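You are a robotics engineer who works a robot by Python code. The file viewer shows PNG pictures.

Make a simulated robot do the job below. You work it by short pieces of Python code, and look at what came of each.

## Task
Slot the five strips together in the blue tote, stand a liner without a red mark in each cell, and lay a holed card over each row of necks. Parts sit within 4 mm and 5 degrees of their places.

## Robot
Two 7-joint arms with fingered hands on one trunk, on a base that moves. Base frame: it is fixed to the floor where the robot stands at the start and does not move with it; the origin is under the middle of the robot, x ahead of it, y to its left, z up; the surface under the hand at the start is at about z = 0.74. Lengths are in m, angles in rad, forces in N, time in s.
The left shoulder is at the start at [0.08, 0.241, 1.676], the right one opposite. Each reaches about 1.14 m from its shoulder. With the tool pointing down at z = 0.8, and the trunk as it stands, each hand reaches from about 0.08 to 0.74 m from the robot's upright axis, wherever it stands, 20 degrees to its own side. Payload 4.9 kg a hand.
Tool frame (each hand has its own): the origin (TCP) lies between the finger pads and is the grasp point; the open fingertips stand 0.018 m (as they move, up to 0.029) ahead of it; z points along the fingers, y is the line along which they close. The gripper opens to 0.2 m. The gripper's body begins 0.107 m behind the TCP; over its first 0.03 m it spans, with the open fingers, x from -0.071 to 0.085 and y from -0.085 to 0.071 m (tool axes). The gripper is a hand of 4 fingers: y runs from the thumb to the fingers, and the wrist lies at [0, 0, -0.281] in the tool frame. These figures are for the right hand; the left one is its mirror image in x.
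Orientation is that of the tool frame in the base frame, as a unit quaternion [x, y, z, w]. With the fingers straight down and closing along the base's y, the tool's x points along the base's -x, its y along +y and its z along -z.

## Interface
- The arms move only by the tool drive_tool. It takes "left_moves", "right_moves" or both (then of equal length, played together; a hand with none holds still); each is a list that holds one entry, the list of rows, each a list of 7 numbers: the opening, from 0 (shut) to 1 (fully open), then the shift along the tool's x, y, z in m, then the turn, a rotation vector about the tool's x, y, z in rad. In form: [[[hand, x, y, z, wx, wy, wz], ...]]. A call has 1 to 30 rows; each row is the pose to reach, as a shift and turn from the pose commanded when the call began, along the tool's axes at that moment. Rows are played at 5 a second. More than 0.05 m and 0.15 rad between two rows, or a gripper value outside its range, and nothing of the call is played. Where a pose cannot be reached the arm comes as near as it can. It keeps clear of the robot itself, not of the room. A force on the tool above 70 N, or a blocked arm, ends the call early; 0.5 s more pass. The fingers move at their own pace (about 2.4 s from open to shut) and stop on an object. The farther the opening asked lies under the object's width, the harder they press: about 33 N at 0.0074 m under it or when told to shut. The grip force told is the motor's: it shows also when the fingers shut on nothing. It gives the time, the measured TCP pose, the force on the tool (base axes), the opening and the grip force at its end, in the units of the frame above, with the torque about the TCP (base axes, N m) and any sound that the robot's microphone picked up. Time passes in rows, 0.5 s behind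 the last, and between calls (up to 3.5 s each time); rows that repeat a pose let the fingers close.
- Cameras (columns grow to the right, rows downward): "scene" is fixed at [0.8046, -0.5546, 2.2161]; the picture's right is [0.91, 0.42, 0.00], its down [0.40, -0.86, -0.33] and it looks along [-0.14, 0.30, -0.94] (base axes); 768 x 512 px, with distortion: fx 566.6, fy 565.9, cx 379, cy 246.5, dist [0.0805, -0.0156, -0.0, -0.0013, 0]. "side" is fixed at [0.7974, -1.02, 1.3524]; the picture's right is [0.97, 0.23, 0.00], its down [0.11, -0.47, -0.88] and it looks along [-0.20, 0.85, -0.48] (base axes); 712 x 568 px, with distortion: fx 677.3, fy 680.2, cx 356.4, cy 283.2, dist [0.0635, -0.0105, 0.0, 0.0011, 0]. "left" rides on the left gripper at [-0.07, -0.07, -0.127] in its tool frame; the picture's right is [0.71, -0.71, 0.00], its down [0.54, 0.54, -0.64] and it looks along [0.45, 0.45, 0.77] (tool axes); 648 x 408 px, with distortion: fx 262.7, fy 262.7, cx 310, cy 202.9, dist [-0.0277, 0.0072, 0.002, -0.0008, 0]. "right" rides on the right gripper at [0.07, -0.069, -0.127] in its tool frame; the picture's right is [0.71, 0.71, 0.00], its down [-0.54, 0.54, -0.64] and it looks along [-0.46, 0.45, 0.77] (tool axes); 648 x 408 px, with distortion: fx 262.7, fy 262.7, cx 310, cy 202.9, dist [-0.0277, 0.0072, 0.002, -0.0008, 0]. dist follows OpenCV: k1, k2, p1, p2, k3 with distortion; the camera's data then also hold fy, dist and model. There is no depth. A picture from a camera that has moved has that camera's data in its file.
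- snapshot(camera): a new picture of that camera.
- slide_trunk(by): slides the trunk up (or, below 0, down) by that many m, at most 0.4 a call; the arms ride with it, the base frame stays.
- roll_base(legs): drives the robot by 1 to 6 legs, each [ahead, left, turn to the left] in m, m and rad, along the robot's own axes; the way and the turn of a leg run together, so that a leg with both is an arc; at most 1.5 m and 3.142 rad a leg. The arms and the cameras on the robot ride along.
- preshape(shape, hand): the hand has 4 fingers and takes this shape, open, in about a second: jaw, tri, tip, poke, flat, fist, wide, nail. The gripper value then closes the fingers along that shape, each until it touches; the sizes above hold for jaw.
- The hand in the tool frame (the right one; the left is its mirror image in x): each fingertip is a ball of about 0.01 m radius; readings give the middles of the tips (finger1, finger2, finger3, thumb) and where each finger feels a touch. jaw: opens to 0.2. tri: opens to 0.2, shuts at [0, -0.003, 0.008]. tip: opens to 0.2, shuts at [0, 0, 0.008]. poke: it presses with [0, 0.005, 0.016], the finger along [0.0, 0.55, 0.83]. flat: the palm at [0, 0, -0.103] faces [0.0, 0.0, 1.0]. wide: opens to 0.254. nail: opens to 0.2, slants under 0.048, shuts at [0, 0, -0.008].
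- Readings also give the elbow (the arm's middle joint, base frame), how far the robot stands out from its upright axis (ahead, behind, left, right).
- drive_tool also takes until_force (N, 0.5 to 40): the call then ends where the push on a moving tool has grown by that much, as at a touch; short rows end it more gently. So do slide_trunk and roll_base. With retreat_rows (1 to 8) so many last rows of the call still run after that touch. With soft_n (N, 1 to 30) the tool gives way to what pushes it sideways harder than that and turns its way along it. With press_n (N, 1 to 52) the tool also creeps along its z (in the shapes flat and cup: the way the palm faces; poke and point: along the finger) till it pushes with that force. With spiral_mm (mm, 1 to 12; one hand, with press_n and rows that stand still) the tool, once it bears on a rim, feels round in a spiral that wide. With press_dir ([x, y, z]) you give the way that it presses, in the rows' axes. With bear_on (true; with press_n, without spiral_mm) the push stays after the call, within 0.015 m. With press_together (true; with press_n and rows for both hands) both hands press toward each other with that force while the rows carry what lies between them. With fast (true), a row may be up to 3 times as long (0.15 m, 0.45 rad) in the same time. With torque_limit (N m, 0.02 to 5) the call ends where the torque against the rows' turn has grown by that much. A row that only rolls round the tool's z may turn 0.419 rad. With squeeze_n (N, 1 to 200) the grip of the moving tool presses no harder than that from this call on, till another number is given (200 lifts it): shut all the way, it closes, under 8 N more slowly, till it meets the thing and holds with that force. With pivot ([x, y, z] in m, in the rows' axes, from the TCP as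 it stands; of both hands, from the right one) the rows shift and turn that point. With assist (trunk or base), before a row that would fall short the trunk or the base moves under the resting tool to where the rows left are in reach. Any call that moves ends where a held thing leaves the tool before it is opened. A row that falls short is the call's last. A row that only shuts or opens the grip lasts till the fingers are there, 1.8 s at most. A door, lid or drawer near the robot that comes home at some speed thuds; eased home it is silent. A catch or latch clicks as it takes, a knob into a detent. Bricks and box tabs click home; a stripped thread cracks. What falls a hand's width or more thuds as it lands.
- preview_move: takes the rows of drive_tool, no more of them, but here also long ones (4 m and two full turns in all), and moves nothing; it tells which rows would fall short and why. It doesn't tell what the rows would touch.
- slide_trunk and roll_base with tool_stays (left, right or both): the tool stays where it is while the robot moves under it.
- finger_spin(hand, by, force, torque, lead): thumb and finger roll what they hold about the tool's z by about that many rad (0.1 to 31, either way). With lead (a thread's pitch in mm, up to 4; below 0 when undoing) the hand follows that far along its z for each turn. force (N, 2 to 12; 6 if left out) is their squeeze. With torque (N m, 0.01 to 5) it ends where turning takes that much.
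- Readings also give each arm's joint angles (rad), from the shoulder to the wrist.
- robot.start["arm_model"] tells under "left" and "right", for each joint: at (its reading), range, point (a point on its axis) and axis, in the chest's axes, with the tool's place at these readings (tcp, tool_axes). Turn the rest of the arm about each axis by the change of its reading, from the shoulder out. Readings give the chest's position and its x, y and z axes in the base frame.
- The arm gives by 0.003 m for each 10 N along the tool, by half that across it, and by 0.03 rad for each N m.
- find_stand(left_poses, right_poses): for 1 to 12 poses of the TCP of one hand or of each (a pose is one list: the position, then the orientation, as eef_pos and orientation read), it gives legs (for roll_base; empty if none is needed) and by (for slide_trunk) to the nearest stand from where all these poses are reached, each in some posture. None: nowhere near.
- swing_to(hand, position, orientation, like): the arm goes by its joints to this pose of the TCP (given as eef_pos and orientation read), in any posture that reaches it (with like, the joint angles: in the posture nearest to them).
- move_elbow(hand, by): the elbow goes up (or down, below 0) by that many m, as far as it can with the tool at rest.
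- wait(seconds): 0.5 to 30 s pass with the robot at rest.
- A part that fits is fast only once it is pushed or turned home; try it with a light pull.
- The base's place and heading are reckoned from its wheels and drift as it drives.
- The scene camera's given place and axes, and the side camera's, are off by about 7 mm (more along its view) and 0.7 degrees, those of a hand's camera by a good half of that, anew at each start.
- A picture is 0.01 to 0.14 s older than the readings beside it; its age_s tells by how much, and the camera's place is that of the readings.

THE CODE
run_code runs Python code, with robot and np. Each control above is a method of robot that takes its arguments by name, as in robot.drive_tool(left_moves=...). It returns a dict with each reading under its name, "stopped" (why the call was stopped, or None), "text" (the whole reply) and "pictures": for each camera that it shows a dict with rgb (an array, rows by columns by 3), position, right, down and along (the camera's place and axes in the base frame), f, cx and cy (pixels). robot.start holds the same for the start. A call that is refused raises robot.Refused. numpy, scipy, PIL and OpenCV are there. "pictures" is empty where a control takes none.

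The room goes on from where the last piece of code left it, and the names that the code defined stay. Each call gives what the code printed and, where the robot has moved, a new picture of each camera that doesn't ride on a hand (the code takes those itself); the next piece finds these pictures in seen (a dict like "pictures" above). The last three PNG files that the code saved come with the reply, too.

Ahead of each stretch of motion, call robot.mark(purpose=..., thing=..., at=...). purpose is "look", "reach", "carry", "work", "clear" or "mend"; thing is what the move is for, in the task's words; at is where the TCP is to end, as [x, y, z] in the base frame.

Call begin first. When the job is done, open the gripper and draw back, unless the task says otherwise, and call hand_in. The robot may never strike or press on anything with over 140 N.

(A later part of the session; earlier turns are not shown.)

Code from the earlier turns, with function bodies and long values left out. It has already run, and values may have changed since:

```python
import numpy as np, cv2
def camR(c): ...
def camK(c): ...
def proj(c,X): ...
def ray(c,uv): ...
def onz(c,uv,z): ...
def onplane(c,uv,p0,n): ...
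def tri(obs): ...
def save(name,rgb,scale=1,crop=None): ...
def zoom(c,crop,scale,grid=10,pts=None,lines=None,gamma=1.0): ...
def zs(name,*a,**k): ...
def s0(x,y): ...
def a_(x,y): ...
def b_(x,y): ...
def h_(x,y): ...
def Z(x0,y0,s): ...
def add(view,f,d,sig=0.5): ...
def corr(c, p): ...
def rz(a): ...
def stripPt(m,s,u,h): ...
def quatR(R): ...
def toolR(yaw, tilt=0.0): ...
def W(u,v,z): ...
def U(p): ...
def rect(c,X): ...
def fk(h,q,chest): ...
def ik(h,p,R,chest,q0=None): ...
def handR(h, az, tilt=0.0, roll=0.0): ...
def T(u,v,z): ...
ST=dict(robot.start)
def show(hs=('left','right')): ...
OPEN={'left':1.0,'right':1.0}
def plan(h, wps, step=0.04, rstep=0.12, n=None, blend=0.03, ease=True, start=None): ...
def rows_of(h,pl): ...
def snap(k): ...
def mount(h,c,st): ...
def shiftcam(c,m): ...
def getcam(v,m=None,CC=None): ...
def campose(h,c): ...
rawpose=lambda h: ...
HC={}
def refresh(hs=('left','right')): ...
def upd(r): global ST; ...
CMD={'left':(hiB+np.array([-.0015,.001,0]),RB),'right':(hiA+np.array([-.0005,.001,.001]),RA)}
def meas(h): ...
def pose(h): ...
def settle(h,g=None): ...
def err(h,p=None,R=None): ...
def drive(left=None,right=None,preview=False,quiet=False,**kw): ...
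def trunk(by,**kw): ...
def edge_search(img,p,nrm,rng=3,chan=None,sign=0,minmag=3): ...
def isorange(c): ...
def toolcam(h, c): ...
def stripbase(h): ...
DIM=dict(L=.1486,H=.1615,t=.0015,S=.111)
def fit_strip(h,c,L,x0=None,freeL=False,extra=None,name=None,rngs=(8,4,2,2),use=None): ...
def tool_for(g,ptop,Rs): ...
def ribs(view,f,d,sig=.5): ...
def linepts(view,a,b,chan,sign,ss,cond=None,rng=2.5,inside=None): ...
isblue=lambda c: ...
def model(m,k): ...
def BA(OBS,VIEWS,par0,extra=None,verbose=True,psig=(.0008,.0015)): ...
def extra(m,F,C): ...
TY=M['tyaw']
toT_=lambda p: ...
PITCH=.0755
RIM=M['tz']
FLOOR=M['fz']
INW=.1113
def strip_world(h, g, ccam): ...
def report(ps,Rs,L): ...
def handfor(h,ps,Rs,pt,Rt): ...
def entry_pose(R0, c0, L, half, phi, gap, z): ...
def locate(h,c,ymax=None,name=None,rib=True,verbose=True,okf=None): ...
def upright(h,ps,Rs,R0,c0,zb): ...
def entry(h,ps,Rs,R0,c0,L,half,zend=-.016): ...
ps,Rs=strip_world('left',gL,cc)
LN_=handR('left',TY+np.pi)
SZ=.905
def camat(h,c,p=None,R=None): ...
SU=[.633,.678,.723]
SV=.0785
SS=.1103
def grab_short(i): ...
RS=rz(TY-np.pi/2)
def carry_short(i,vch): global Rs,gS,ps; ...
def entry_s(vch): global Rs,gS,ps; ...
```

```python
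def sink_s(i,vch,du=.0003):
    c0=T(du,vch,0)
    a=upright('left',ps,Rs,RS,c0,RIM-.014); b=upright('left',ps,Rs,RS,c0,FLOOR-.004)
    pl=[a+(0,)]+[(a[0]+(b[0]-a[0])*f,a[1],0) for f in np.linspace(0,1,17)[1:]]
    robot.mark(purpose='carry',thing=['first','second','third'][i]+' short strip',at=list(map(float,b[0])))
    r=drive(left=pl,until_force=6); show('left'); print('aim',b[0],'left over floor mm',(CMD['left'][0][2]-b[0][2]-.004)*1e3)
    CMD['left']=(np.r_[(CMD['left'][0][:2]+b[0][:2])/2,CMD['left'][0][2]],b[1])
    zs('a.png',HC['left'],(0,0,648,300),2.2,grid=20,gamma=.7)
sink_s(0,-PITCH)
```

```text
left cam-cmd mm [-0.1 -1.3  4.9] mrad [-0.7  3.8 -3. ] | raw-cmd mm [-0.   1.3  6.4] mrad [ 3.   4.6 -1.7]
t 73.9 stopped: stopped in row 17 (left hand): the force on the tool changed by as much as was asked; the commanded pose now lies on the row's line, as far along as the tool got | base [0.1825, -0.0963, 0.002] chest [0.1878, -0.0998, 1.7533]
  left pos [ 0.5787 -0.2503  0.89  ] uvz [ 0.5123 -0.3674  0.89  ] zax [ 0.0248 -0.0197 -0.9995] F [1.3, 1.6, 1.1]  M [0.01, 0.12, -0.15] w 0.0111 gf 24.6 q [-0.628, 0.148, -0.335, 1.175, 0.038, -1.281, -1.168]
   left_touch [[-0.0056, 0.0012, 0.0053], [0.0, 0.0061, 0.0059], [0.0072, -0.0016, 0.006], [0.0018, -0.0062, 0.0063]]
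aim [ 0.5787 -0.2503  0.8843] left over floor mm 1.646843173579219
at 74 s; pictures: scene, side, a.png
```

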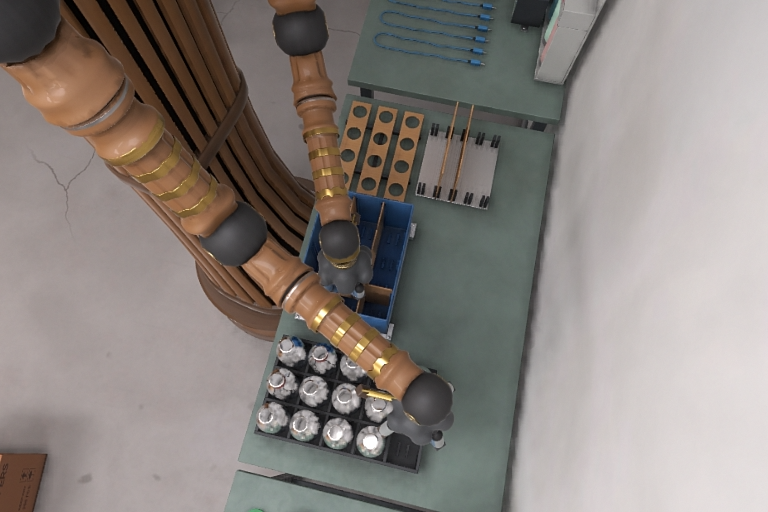

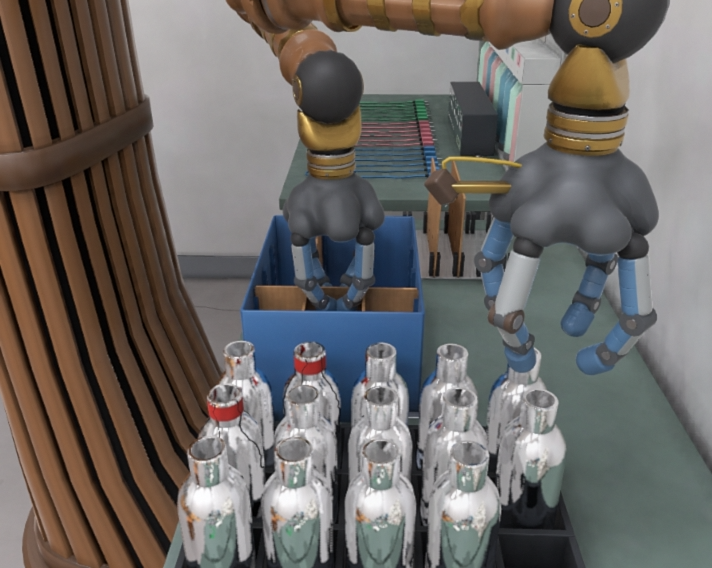

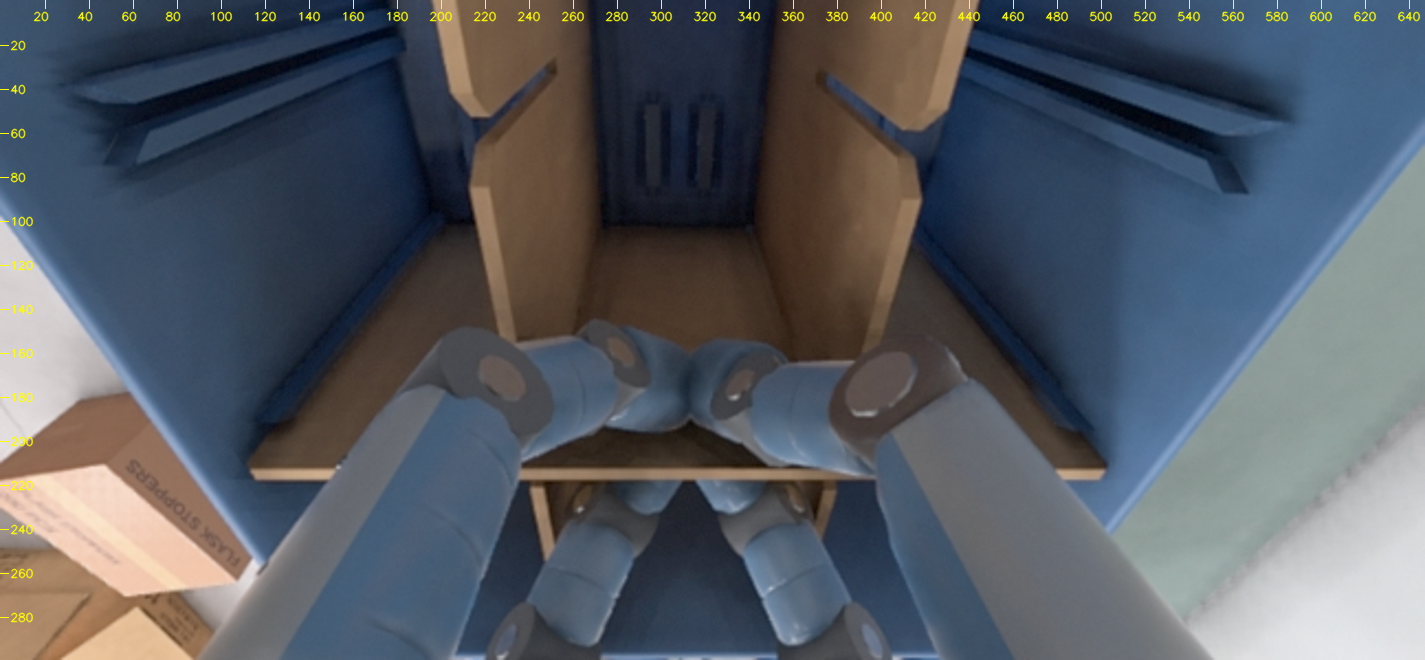

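```python
def leave_s(i,nxt,RN2,o2):
    p0,Rl=pose('left')
    pl=[(p0,Rl,.06),(p0+[0,0,.001],Rl,.10),(p0+[0,0,.012],Rl,.11),(p0+[0,0,.035],Rl,.14)]; OPEN['left']=.14
    robot.mark(purpose='clear',thing=['first','second','third'][i]+' short strip',at=list(map(float,p0+[0,0,.06])))
    pl2=plan('left',[(p0+[0,0,.075],Rl,.17)]+nxt,start=(p0+[0,0,.035],Rl),step=.04,rstep=.13,blend=.025)
    r=drive(left=pl+pl2[:1],quiet=True)
    return pl2[1:]
def goto_short(i):
    pre=W(SU[i],SV,SZ+.04)
    pl=leave_s(i-1,[(pre+[0,0,.02]+W(0,-.02,0),LN_,.17),(pre,LN_,.17)],LN_,.17)
    robot.mark(purpose='reach',thing=['first','second','third'][i]+' short strip',at=list(map(float,pre)))
    r=drive(left=pl); show('left'); settle('left',.4)
    cc=camat('left',HC['left'],*CMD['left'])
    zs('a.png',HC['left'],(100,0,540,260),3,grid=20,gamma=.8,lines=[proj(cc,W(SU[i]+.002,np.linspace(SV-SS,SV+SS,9),.905)),proj(cc,W(SU[i]-.002,np.linspace(SV-SS,SV+SS,9),.744))],pts=proj(cc,W(SU[i]-.002,[SV-PITCH/2,SV+PITCH/2],.826)))
goto_short(1)
```

```text
left cam-cmd mm [-1.6 -0.5 -1.4] mrad [-3.8  4.6 -0.9] | raw-cmd mm [-2.3 -0.6 -1. ] mrad [-2.9  5.3 -0.5]
t 79.3 stopped: None | base [0.1824, -0.0963, 0.002] chest [0.1872, -0.0974, 1.7534]
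  left pos [0.6459 0.2206 0.945 ] uvz [0.678  0.0785 0.945 ] zax [ 0.  0. -1.] F [1.0, 0.0, 0.6]  M [-0.01, 0.03, -0.02] w 0.0343 gf 0.0 q [-0.054, -0.136, 0.215, 1.613, 0.033, -1.482, -0.738]
at 79 s; pictures: scene, side, a.png
```

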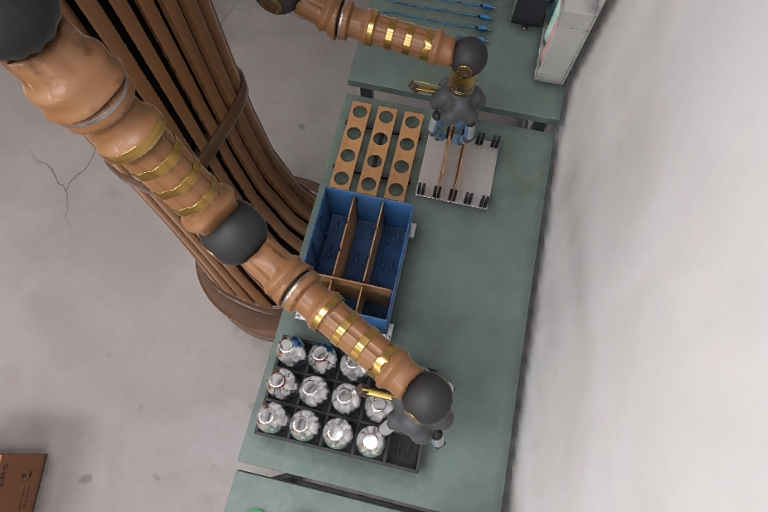

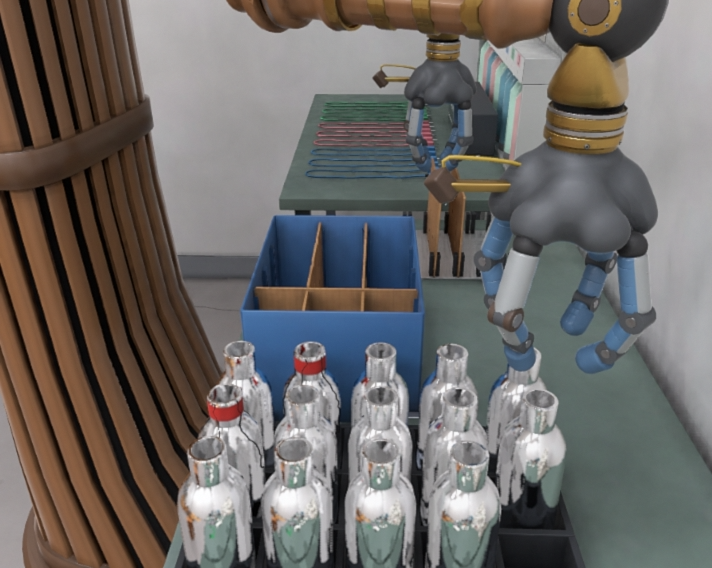

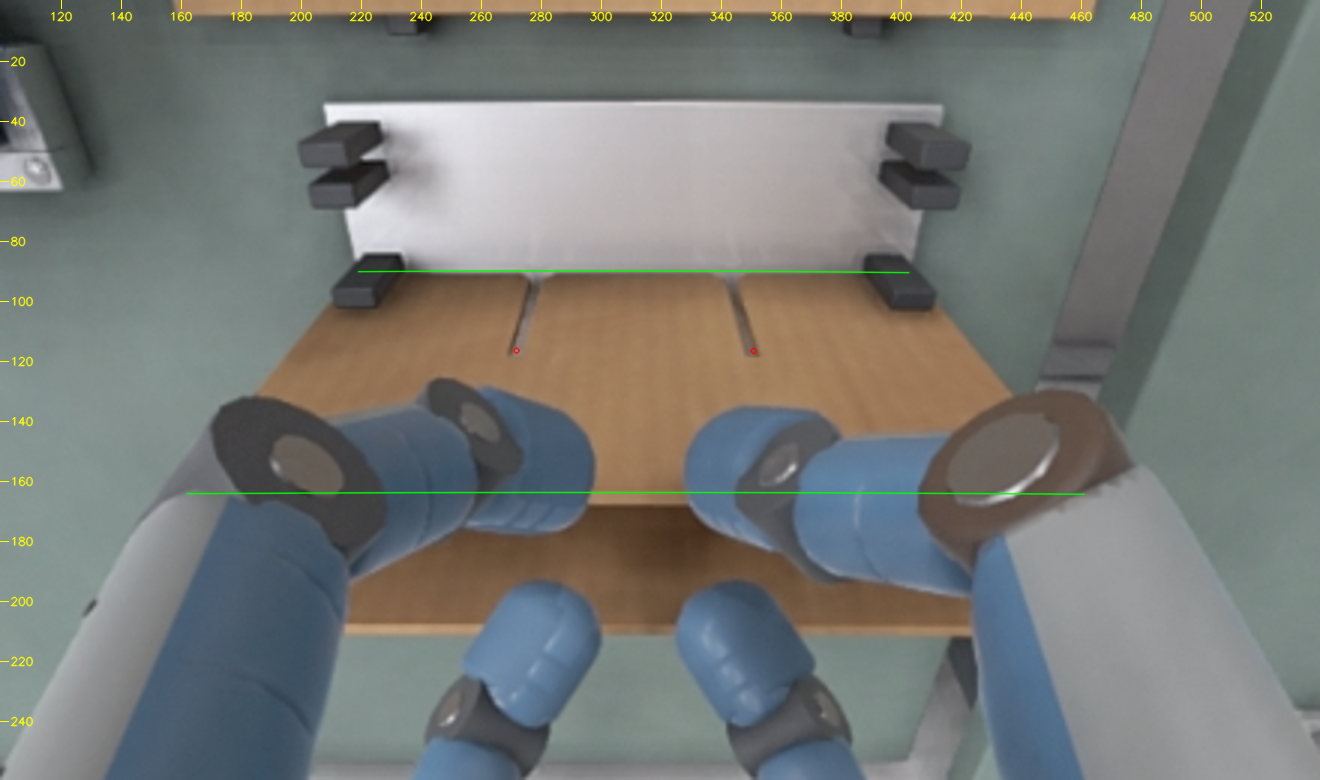

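```python
SU=[.633,.679,.7235]
if grab_short(1): carry_short(1,0.)
```

```text
left cam-cmd mm [-1.   0.2 -1. ] mrad [-2.2 -0.8  0.9] | raw-cmd mm [-1.4  0.8 -0.7] mrad [-2.7  0.8 -2.2]
t 82.2 stopped: stopped in row 5 (left hand): the force on the tool changed by as much as was asked; the commanded pose now lies on the row's line, as far along as the tool got | base [0.1824, -0.0963, 0.002] chest [0.1867, -0.0977, 1.7533]
  left pos [0.6457 0.2214 0.8917] uvz [0.6779 0.0792 0.8917] zax [ 0.0003 -0.0024 -1.    ] F [-2.4, -0.9, 0.6]  M [0.03, -0.04, 0.02] w 0.0335 gf 0.0 q [-0.051, -0.106, 0.216, 1.456, 0.026, -1.349, -0.745]
   left_touch [None, [0.0064, 0.0576, -0.0138], [0.0567, 0.0073, -0.0131], None]
at 82 s; pictures: scene, side
```

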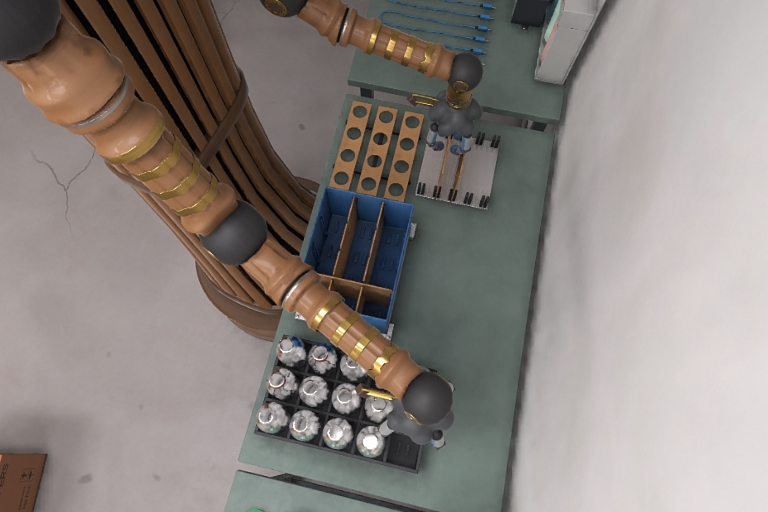

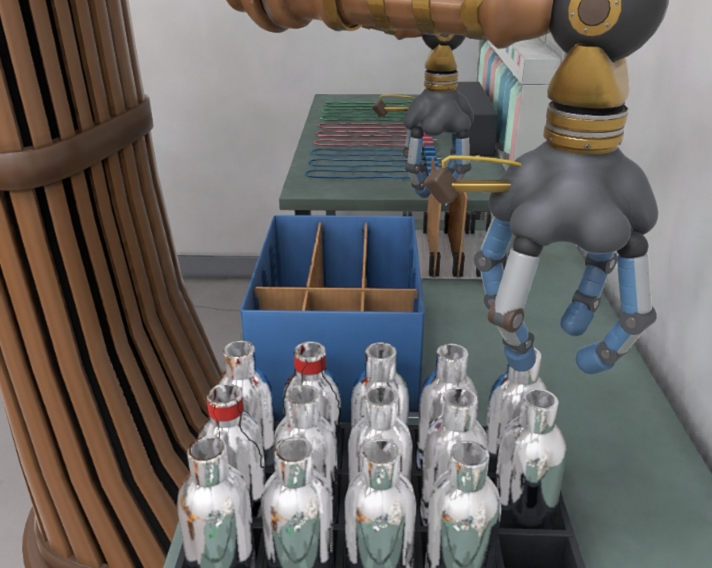

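```python
g=W(.6785,SV,.8925); CMD['left']=(W(.6787,SV,.8925),LN_)
r=drive(left=[(g,LN_,o) for o in(.11,.05,0,0)],squeeze_n=25,quiet=True); show('left'); print(ST['left_fingertips'])
if .006<ST['left_width']<.02: carry_short(1,0.)
```

```text
t 84.4 stopped: None | base [0.1824, -0.0963, 0.002] chest [0.1872, -0.0975, 1.7533]
  left pos [0.6464 0.2207 0.8925] uvz [0.6785 0.0785 0.8925] zax [ 0.  0. -1.] F [0.2, 0.7, 0.4] [-0.15, 0.1, -0.12] M [-0.02, 0.01, 0.04] w 0.0222 gf 25.4 q [-0.051, -0.105, 0.216, 1.456, 0.026, -1.353, -0.745]
   left_touch [[-0.0059, 0.0023, 0.0032], [-0.0014, 0.0059, 0.0033], [0.0074, -0.0009, 0.0032], [0.0031, -0.0062, 0.004]]
[[-0.0101, -0.0016, 0.0031], [0.0011, 0.0107, 0.0026], [0.0119, 0.001, 0.0029], [-0.0005, -0.0119, 0.003]]
at 84 s; pictures: scene, side
```

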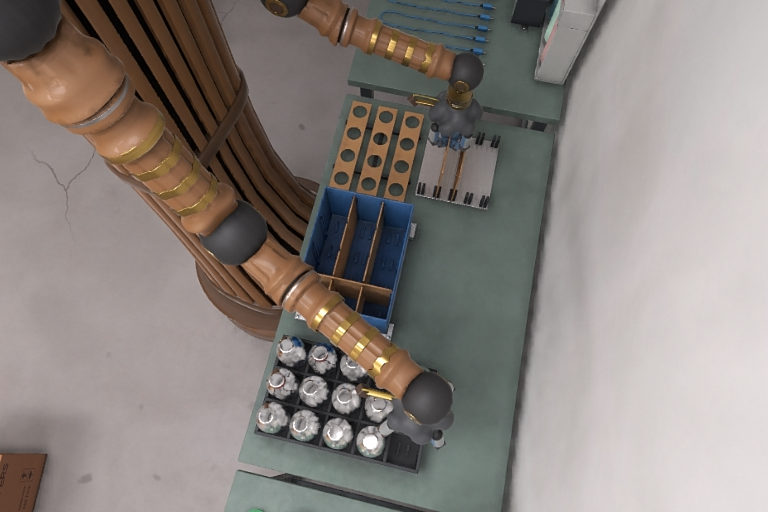

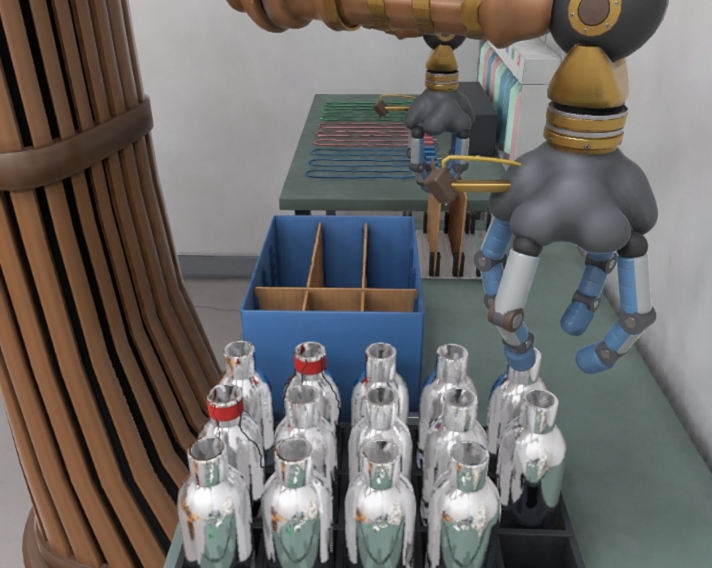

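```python
gS=fit_strip('left',HC['left'],SS,x0=np.r_[0,0,.007,0,0,0,SS,DIM['H']],name='b.png')
```

```text
left strip n,l,up mm [-0.32  0.82  8.52] rot mrad [-1.  12.8 -0.3] L,H [110.3  160.77] n [36, 37, 15, 36] med 0.07
at 84 s; pictures: b.png
```

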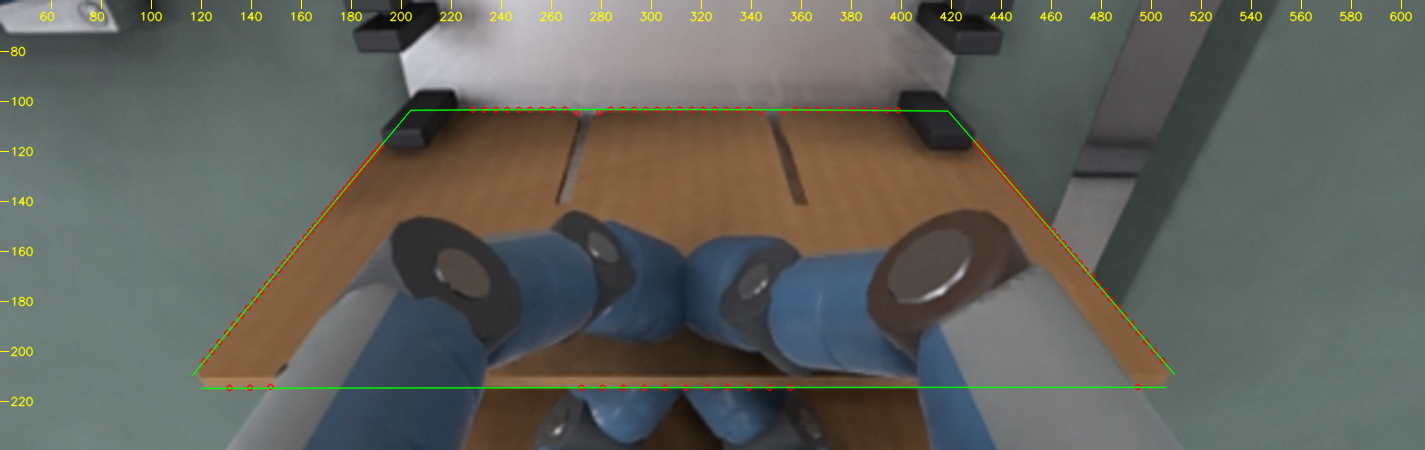

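```python
carry_short(1,0.)
```

```text
left strip n,l,up mm [-0.32  0.82  8.52] rot mrad [-1.  12.8 -0.3] L,H [110.3  160.77] n [36, 37, 15, 36] med 0.07
21 every row is in reach
left fingertips at the last pose, as n
left cam-cmd mm [ 0.2 -1.9 -0.7] mrad [ 4.3 -2.1  0.9] | raw-cmd mm [ 1.1 -0.1  0.5] mrad [ 2.4 -1.7  1.7]
t 89.0 stopped: None | base [0.1824, -0.0963, 0.002] chest [0.1862, -0.099, 1.7546]
  left pos [ 0.5607 -0.1779  1.0704] uvz [ 0.5102 -0.2929  1.0704] zax [ 0.0037 -0.0123 -0.9999] F [0.1, -0.2, -0.1]  M [0.01, -0.01, 0.01] w 0.022 gf 24.9 q [-0.557, -0.045, -0.26, 1.829, -0.01, -1.772, -1.328]
   left_touch [[-0.0064, 0.0019, 0.0032], [-0.0015, 0.0058, 0.003], [0.0063, -0.0011, 0.003], [0.004, -0.0059, 0.0029]]
left strip n,l,up mm [-0.35  0.8   8.55] rot mrad [-0.6  0.1  1.8] L,H [110.3  161.12] n [37, 45, 22, 39] med 0.04
locate [-0.4 -0.4 -0.3  1.  -0.6 -0.5] rim 20 rib 54 med 0.26
   bot- [-110.7   -3.     8.9]   bot+ [109.9  -2.3   9.5]   top- [-111.1   -1.7  169.9]   top+ [109.5  -1.  170.5]
at 89 s; pictures: scene, side, b.png, a.png
```

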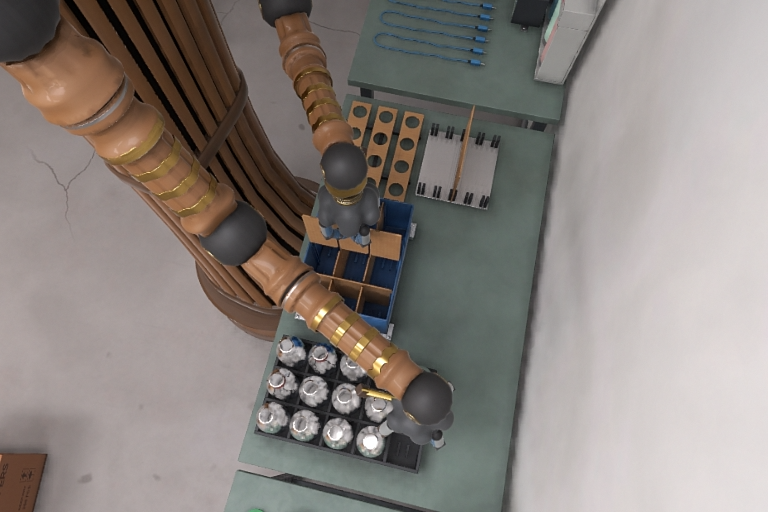

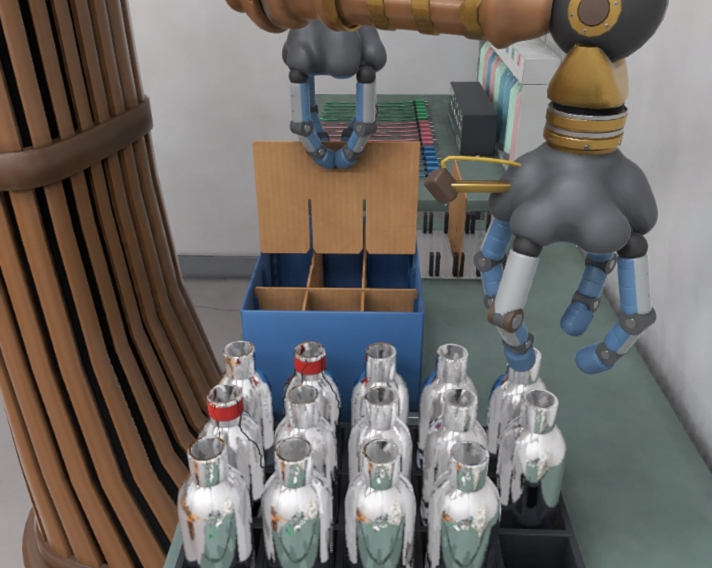

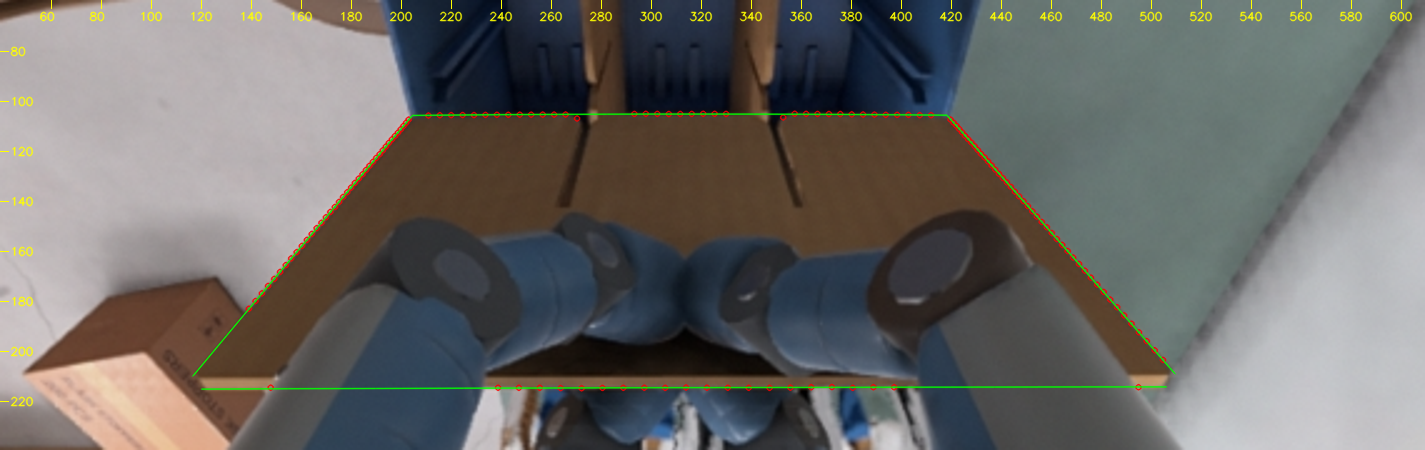

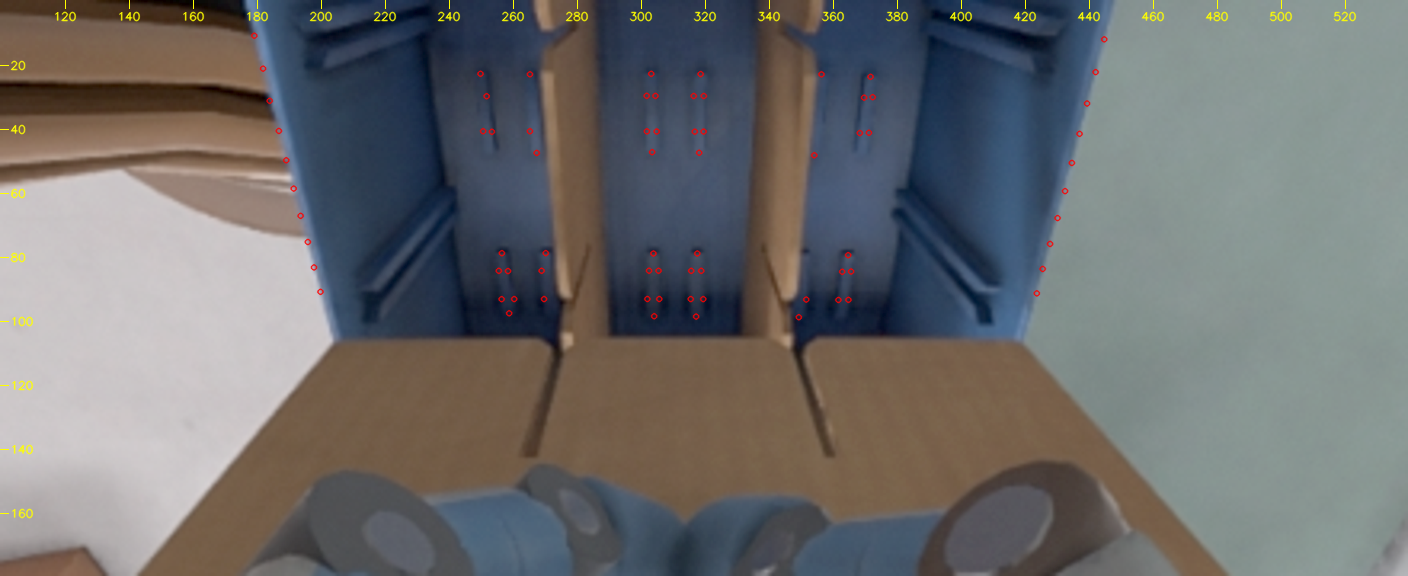

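```python
def ok_s(vch):
    e=[toT_(ps+Rs@np.array([0,s*SS,-DIM['H']])) for s in(-1,1)]
    return all(abs(a[1]-vch)<.003 and a[2]-RIM<-.004 for a in e)
st=entry_s(0.)
if not st and ok_s(0.): sink_s(1,0.)
```

```text
left cam-cmd mm [ 1.8 -1.5 -2.1] mrad [-1.  -2.9 -4.9] | raw-cmd mm [ 0.6 -0.1 -0.5] mrad [-2.3 -4.6 -3.5]
t 91.7 stopped: None | base [0.1824, -0.0963, 0.002] chest [0.1864, -0.0994, 1.7545]
  left pos [ 0.5611 -0.1763  1.0527] uvz [ 0.5109 -0.2914  1.0527] zax [-0.0005 -0.0051 -1.    ] F [0.4, 0.0, -0.5]  M [0.02, 0.04, -0.01] w 0.022 gf 24.6 q [-0.553, -0.049, -0.258, 1.789, -0.01, -1.731, -1.342]
   left_touch [[-0.0061, 0.0033, 0.0035], [-0.0015, 0.0063, 0.0033], [0.0059, -0.0012, 0.0025], [0.003, -0.0076, 0.0031]]
left strip n,l,up mm [-0.27  0.69  8.49] rot mrad [3.1 1.2 2.6] L,H [110.3  161.02] n [38, 45, 22, 40] med 0.04
locate [-1.9 -0.1 -1.2  0.8  0.   0. ] rim 20 rib 35 med 0.17
   bot- [-109.5    0.2   -9.5]   bot+ [111.1  -0.9  -8.6]   top- [-110.1    0.9  151.5]   top+ [110.5  -0.2 152.4]
left cam-cmd mm [ 0.9 -0.5  3.1] mrad [ 3.8 -3.7 -1.2] | raw-cmd mm [0.4 1.1 4.3] mrad [ 4.6 -2.3 -0.3]
t 99.1 stopped: stopped in row 17 (left hand): the force on the tool changed by as much as was asked; the commanded pose now lies on the row's line, as far along as the tool got | base [0.1824, -0.0962, 0.002] chest [0.1862, -0.0994, 1.7545]
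  left pos [ 0.5619 -0.1762  0.8904] uvz [ 0.5117 -0.2915  0.8904] zax [-0.0023  0.0025 -1.    ] F [-1.0, 0.1, 1.1]  M [-0.07, -0.03, -0.11] w 0.0221 gf 24.8 q [-0.553, 0.005, -0.272, 1.337, 0.0, -1.342, -1.319]
   left_touch [[-0.0062, 0.0033, 0.0038], [-0.0015, 0.0066, 0.0042], [0.006, -0.0016, 0.0034], [0.0035, -0.0064, 0.0037]]
aim [ 0.5613 -0.1765  0.8867] left over floor mm -0.2811126991912848
at 99 s; pictures: scene, side, a.png
```

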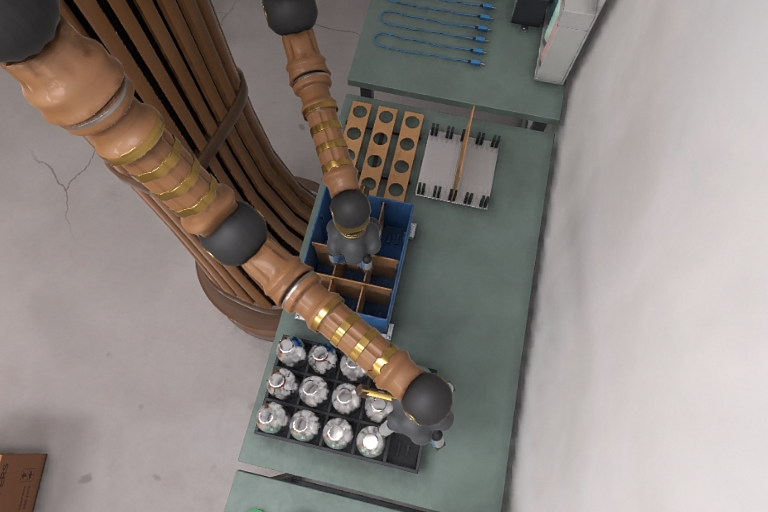

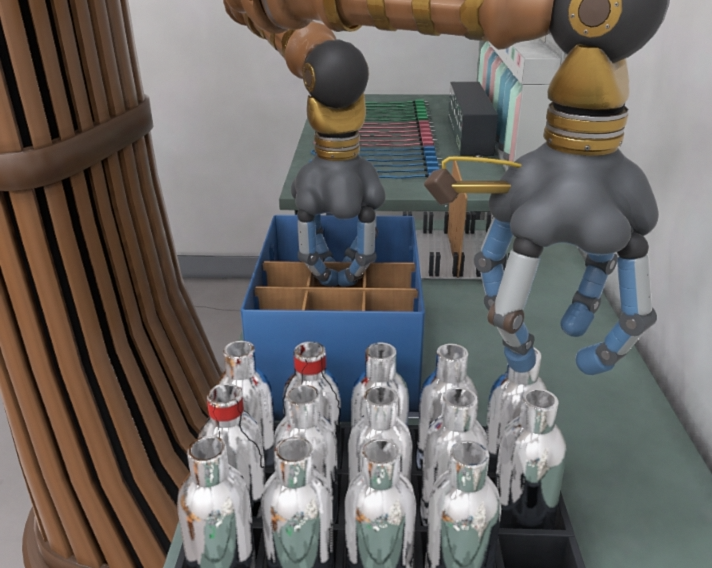

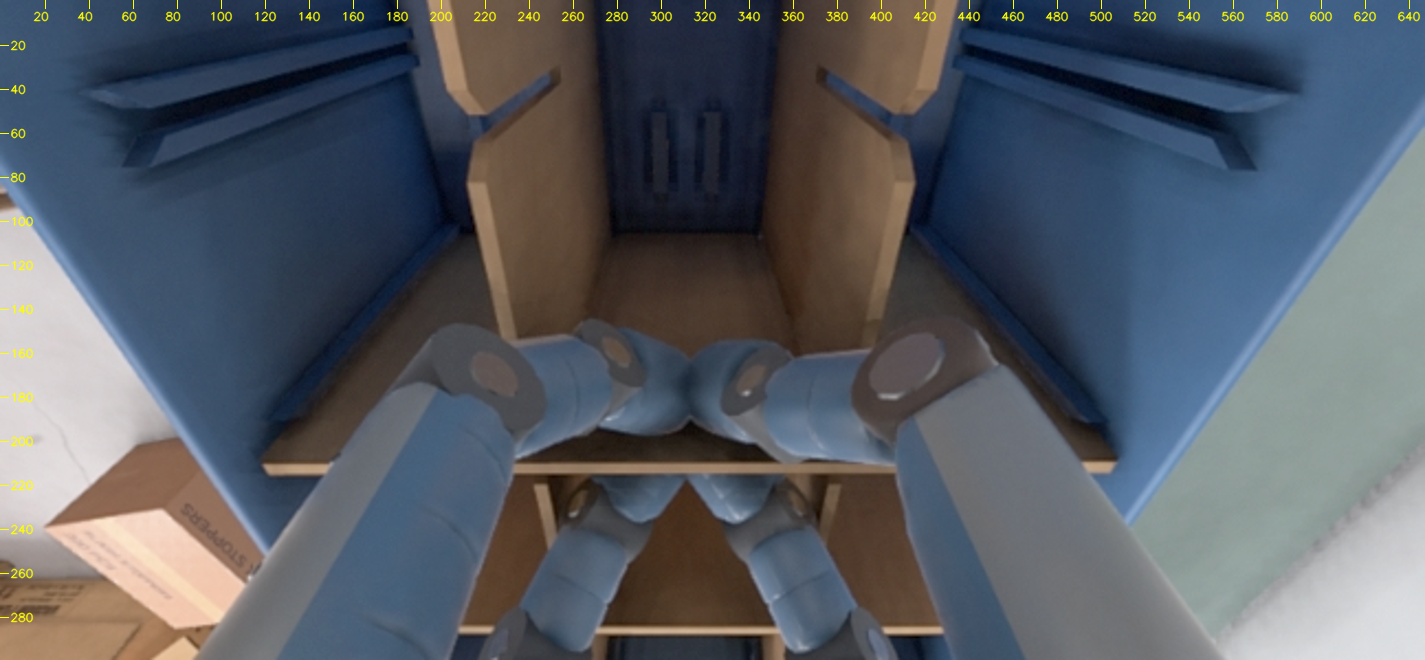

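```python
def leave_s(i,nxt,RN2,o2):
    p0,Rl=pose('left'); o=max(.10,(ST['left_width']+.004)/.2)
    pl=[(p0,Rl,o),(p0+[0,0,.001],Rl,o),(p0+[0,0,.005],Rl,o),(p0+[0,0,.016],Rl,o+.01),(p0+[0,0,.038],Rl,.15)]; OPEN['left']=.15
    robot.mark(purpose='clear',thing=['first','second','third'][i]+' short strip',at=list(map(float,p0+[0,0,.06])))
    pl2=plan('left',[(p0+[0,0,.075],Rl,.17)]+nxt,start=(p0+[0,0,.038],Rl),step=.04,rstep=.13,blend=.025)
    r=drive(left=pl+pl2[:1],quiet=True)
    assert ST['left_grip_force']<3 and not r['stopped'],r['text']
    return pl2[1:]
goto_short(2)
```

```text
left cam-cmd mm [ 2.3 -4.6 -0.8] mrad [-3.5  0.6 -2.3] | raw-cmd mm [ 1.4 -3.5  0.2] mrad [-3.7  2.6 -4.9]
t 104.9 stopped: None | base [0.1824, -0.0963, 0.002] chest [0.1875, -0.096, 1.7544]
  left pos [0.6903 0.2303 0.945 ] uvz [0.7235 0.0785 0.945 ] zax [ 0.  0. -1.] F [-0.6, -0.6, -0.2]  M [0.01, 0.0, 0.0] w 0.0339 gf 0.1 q [-0.03, -0.031, 0.213, 1.511, 0.01, -1.478, -0.761]
at 105 s; pictures: scene, side, a.png
```

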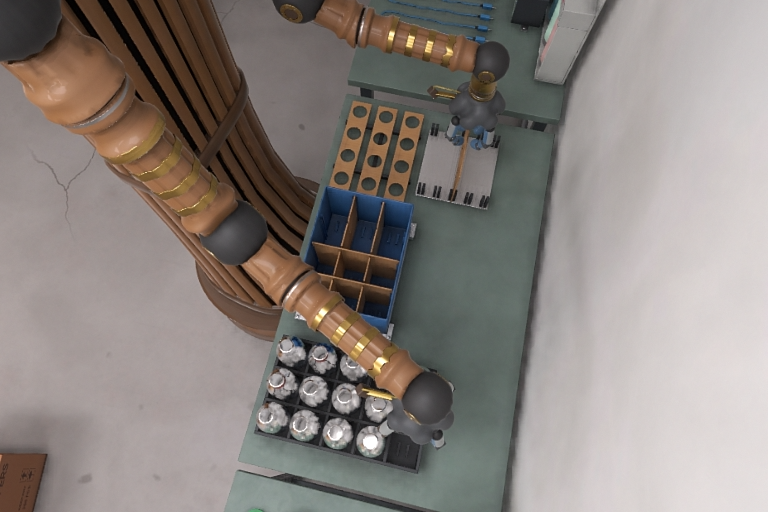

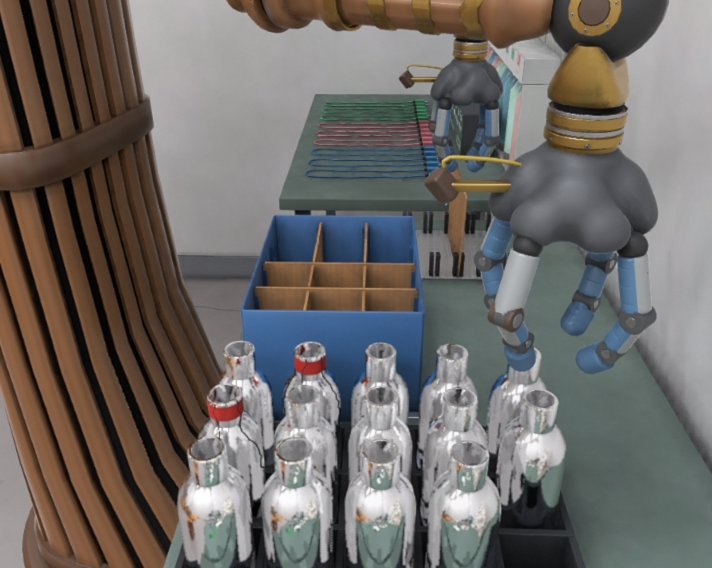

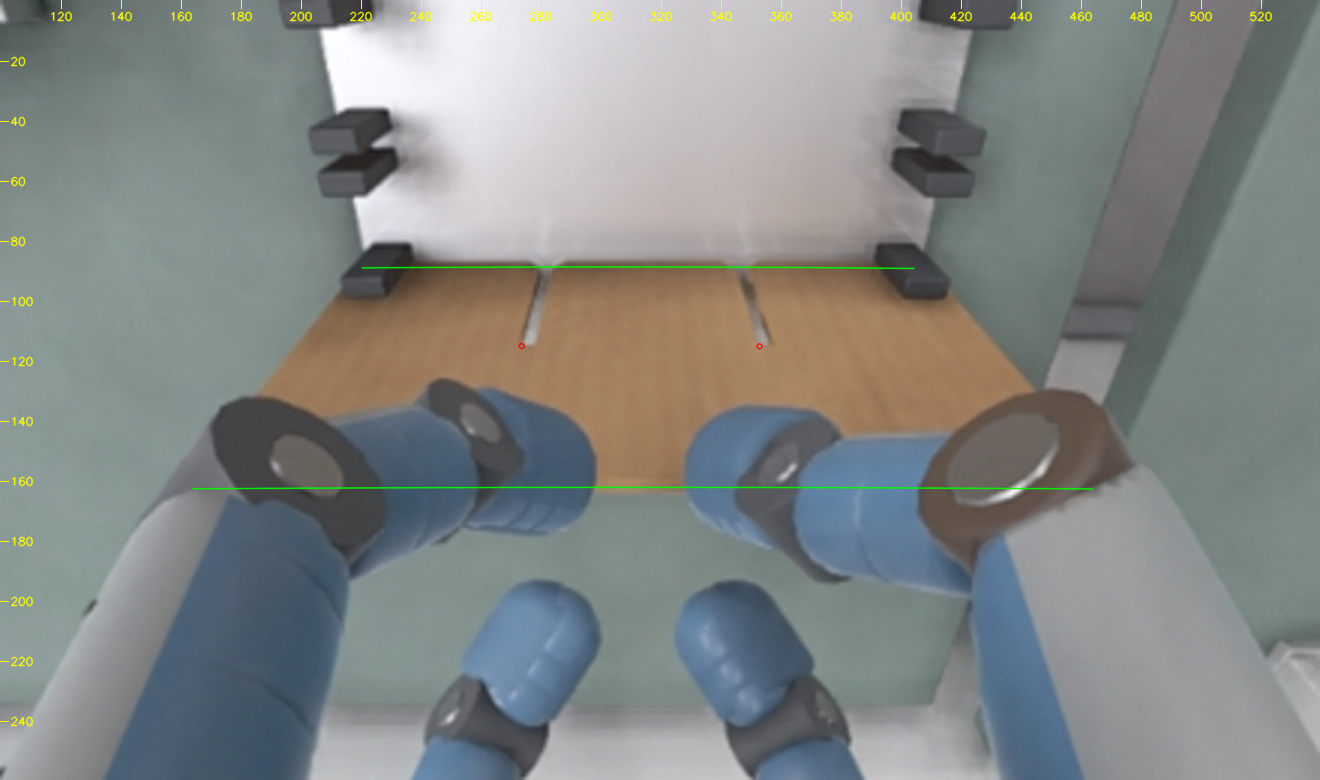

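```python
settle('left',.7); SU[2]=.723
if grab_short(2):
    gS=fit_strip('left',HC['left'],SS,x0=np.r_[0,0,.007,0,0,0,SS,DIM['H']])
    if abs(gS['x'][0])<.003 and np.abs(gS['x'][3:6]).max()<.05: carry_short(2,PITCH)
```

```text
left cam-cmd mm [ 0.6  2.3 -1.9] mrad [ 3.5 -0.8  4.2] | raw-cmd mm [-1.8  2.8  0.4] mrad [6.2 1.1 4. ]
t 109.7 stopped: None | base [0.1824, -0.0963, 0.002] chest [0.1875, -0.0961, 1.7544]
  left pos [0.6899 0.2302 0.8925] uvz [0.723  0.0785 0.8925] zax [ 0.  0. -1.] F [-1.3, 0.0, 0.3] [0.02, 0.01, 0.06] M [0.01, 0.02, 0.0] w 0.0125 gf 25.0 q [-0.019, -0.005, 0.222, 1.353, -0.002, -1.344, -0.771]
   left_touch [[-0.006, 0.0018, 0.0053], [-0.0016, 0.0062, 0.0055], [0.0059, -0.0013, 0.0059], [0.003, -0.0067, 0.0057]]
[[-0.0109, -0.0017, 0.0057], [0.0014, 0.0114, 0.0054], [0.0109, 0.0005, 0.0055], [-0.0007, -0.0123, 0.0059]]
left strip n,l,up mm [-0.4  -4.2  10.02] rot mrad [ -5.2   4.  -10.3] L,H [110.3  160.99] n [35, 36, 24, 37] med 0.07
left strip n,l,up mm [-0.4  -4.2  10.02] rot mrad [ -5.2   4.  -10.3] L,H [110.3  160.99] n [35, 36, 24, 37] med 0.07
21 every row is in reach
left fingertips at the last pose, as n
left cam-cmd mm [ 0.9  0.9 -3.6] mrad [0.  3.2 5.8] | raw-cmd mm [ 0.6  2.9 -2.7] mrad [2.2 4.1 3.8]
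t 114.5 stopped: None | base [0.1824, -0.0963, 0.002] chest [0.187, -0.0971, 1.753]
  left pos [ 0.5496 -0.1029  1.0689] uvz [ 0.5153 -0.2172  1.0689] zax [ 0.006  -0.0028 -1.    ] F [0.1, -0.1, -0.1]  M [-0.02, -0.01, -0.01] w 0.0119 gf 25.0 q [-0.487, -0.183, -0.188, 1.951, -0.037, -1.765, -1.464]
   left_touch [[-0.0062, 0.0023, 0.0051], [-0.0013, 0.0055, 0.0052], [0.0076, -0.0002, 0.0063], [0.0032, -0.006, 0.0057]]
left strip n,l,up mm [-0.2  -4.3  10.04] rot mrad [-10.7   3.1  -8.9] L,H [110.3  161.34] n [38, 45, 20, 39] med 0.04
locate [-0.3  0.1 -0.6  0.3  0.1  0.3] rim 18 rib 29 med 0.21
   bot- [-110.9   75.5    7.8]   bot+ [109.7  77.    6. ]   top- [-109.6   75.5  168.8]   top+ [111.  77. 167.]
at 115 s; pictures: scene, side, b.png, a.png
```

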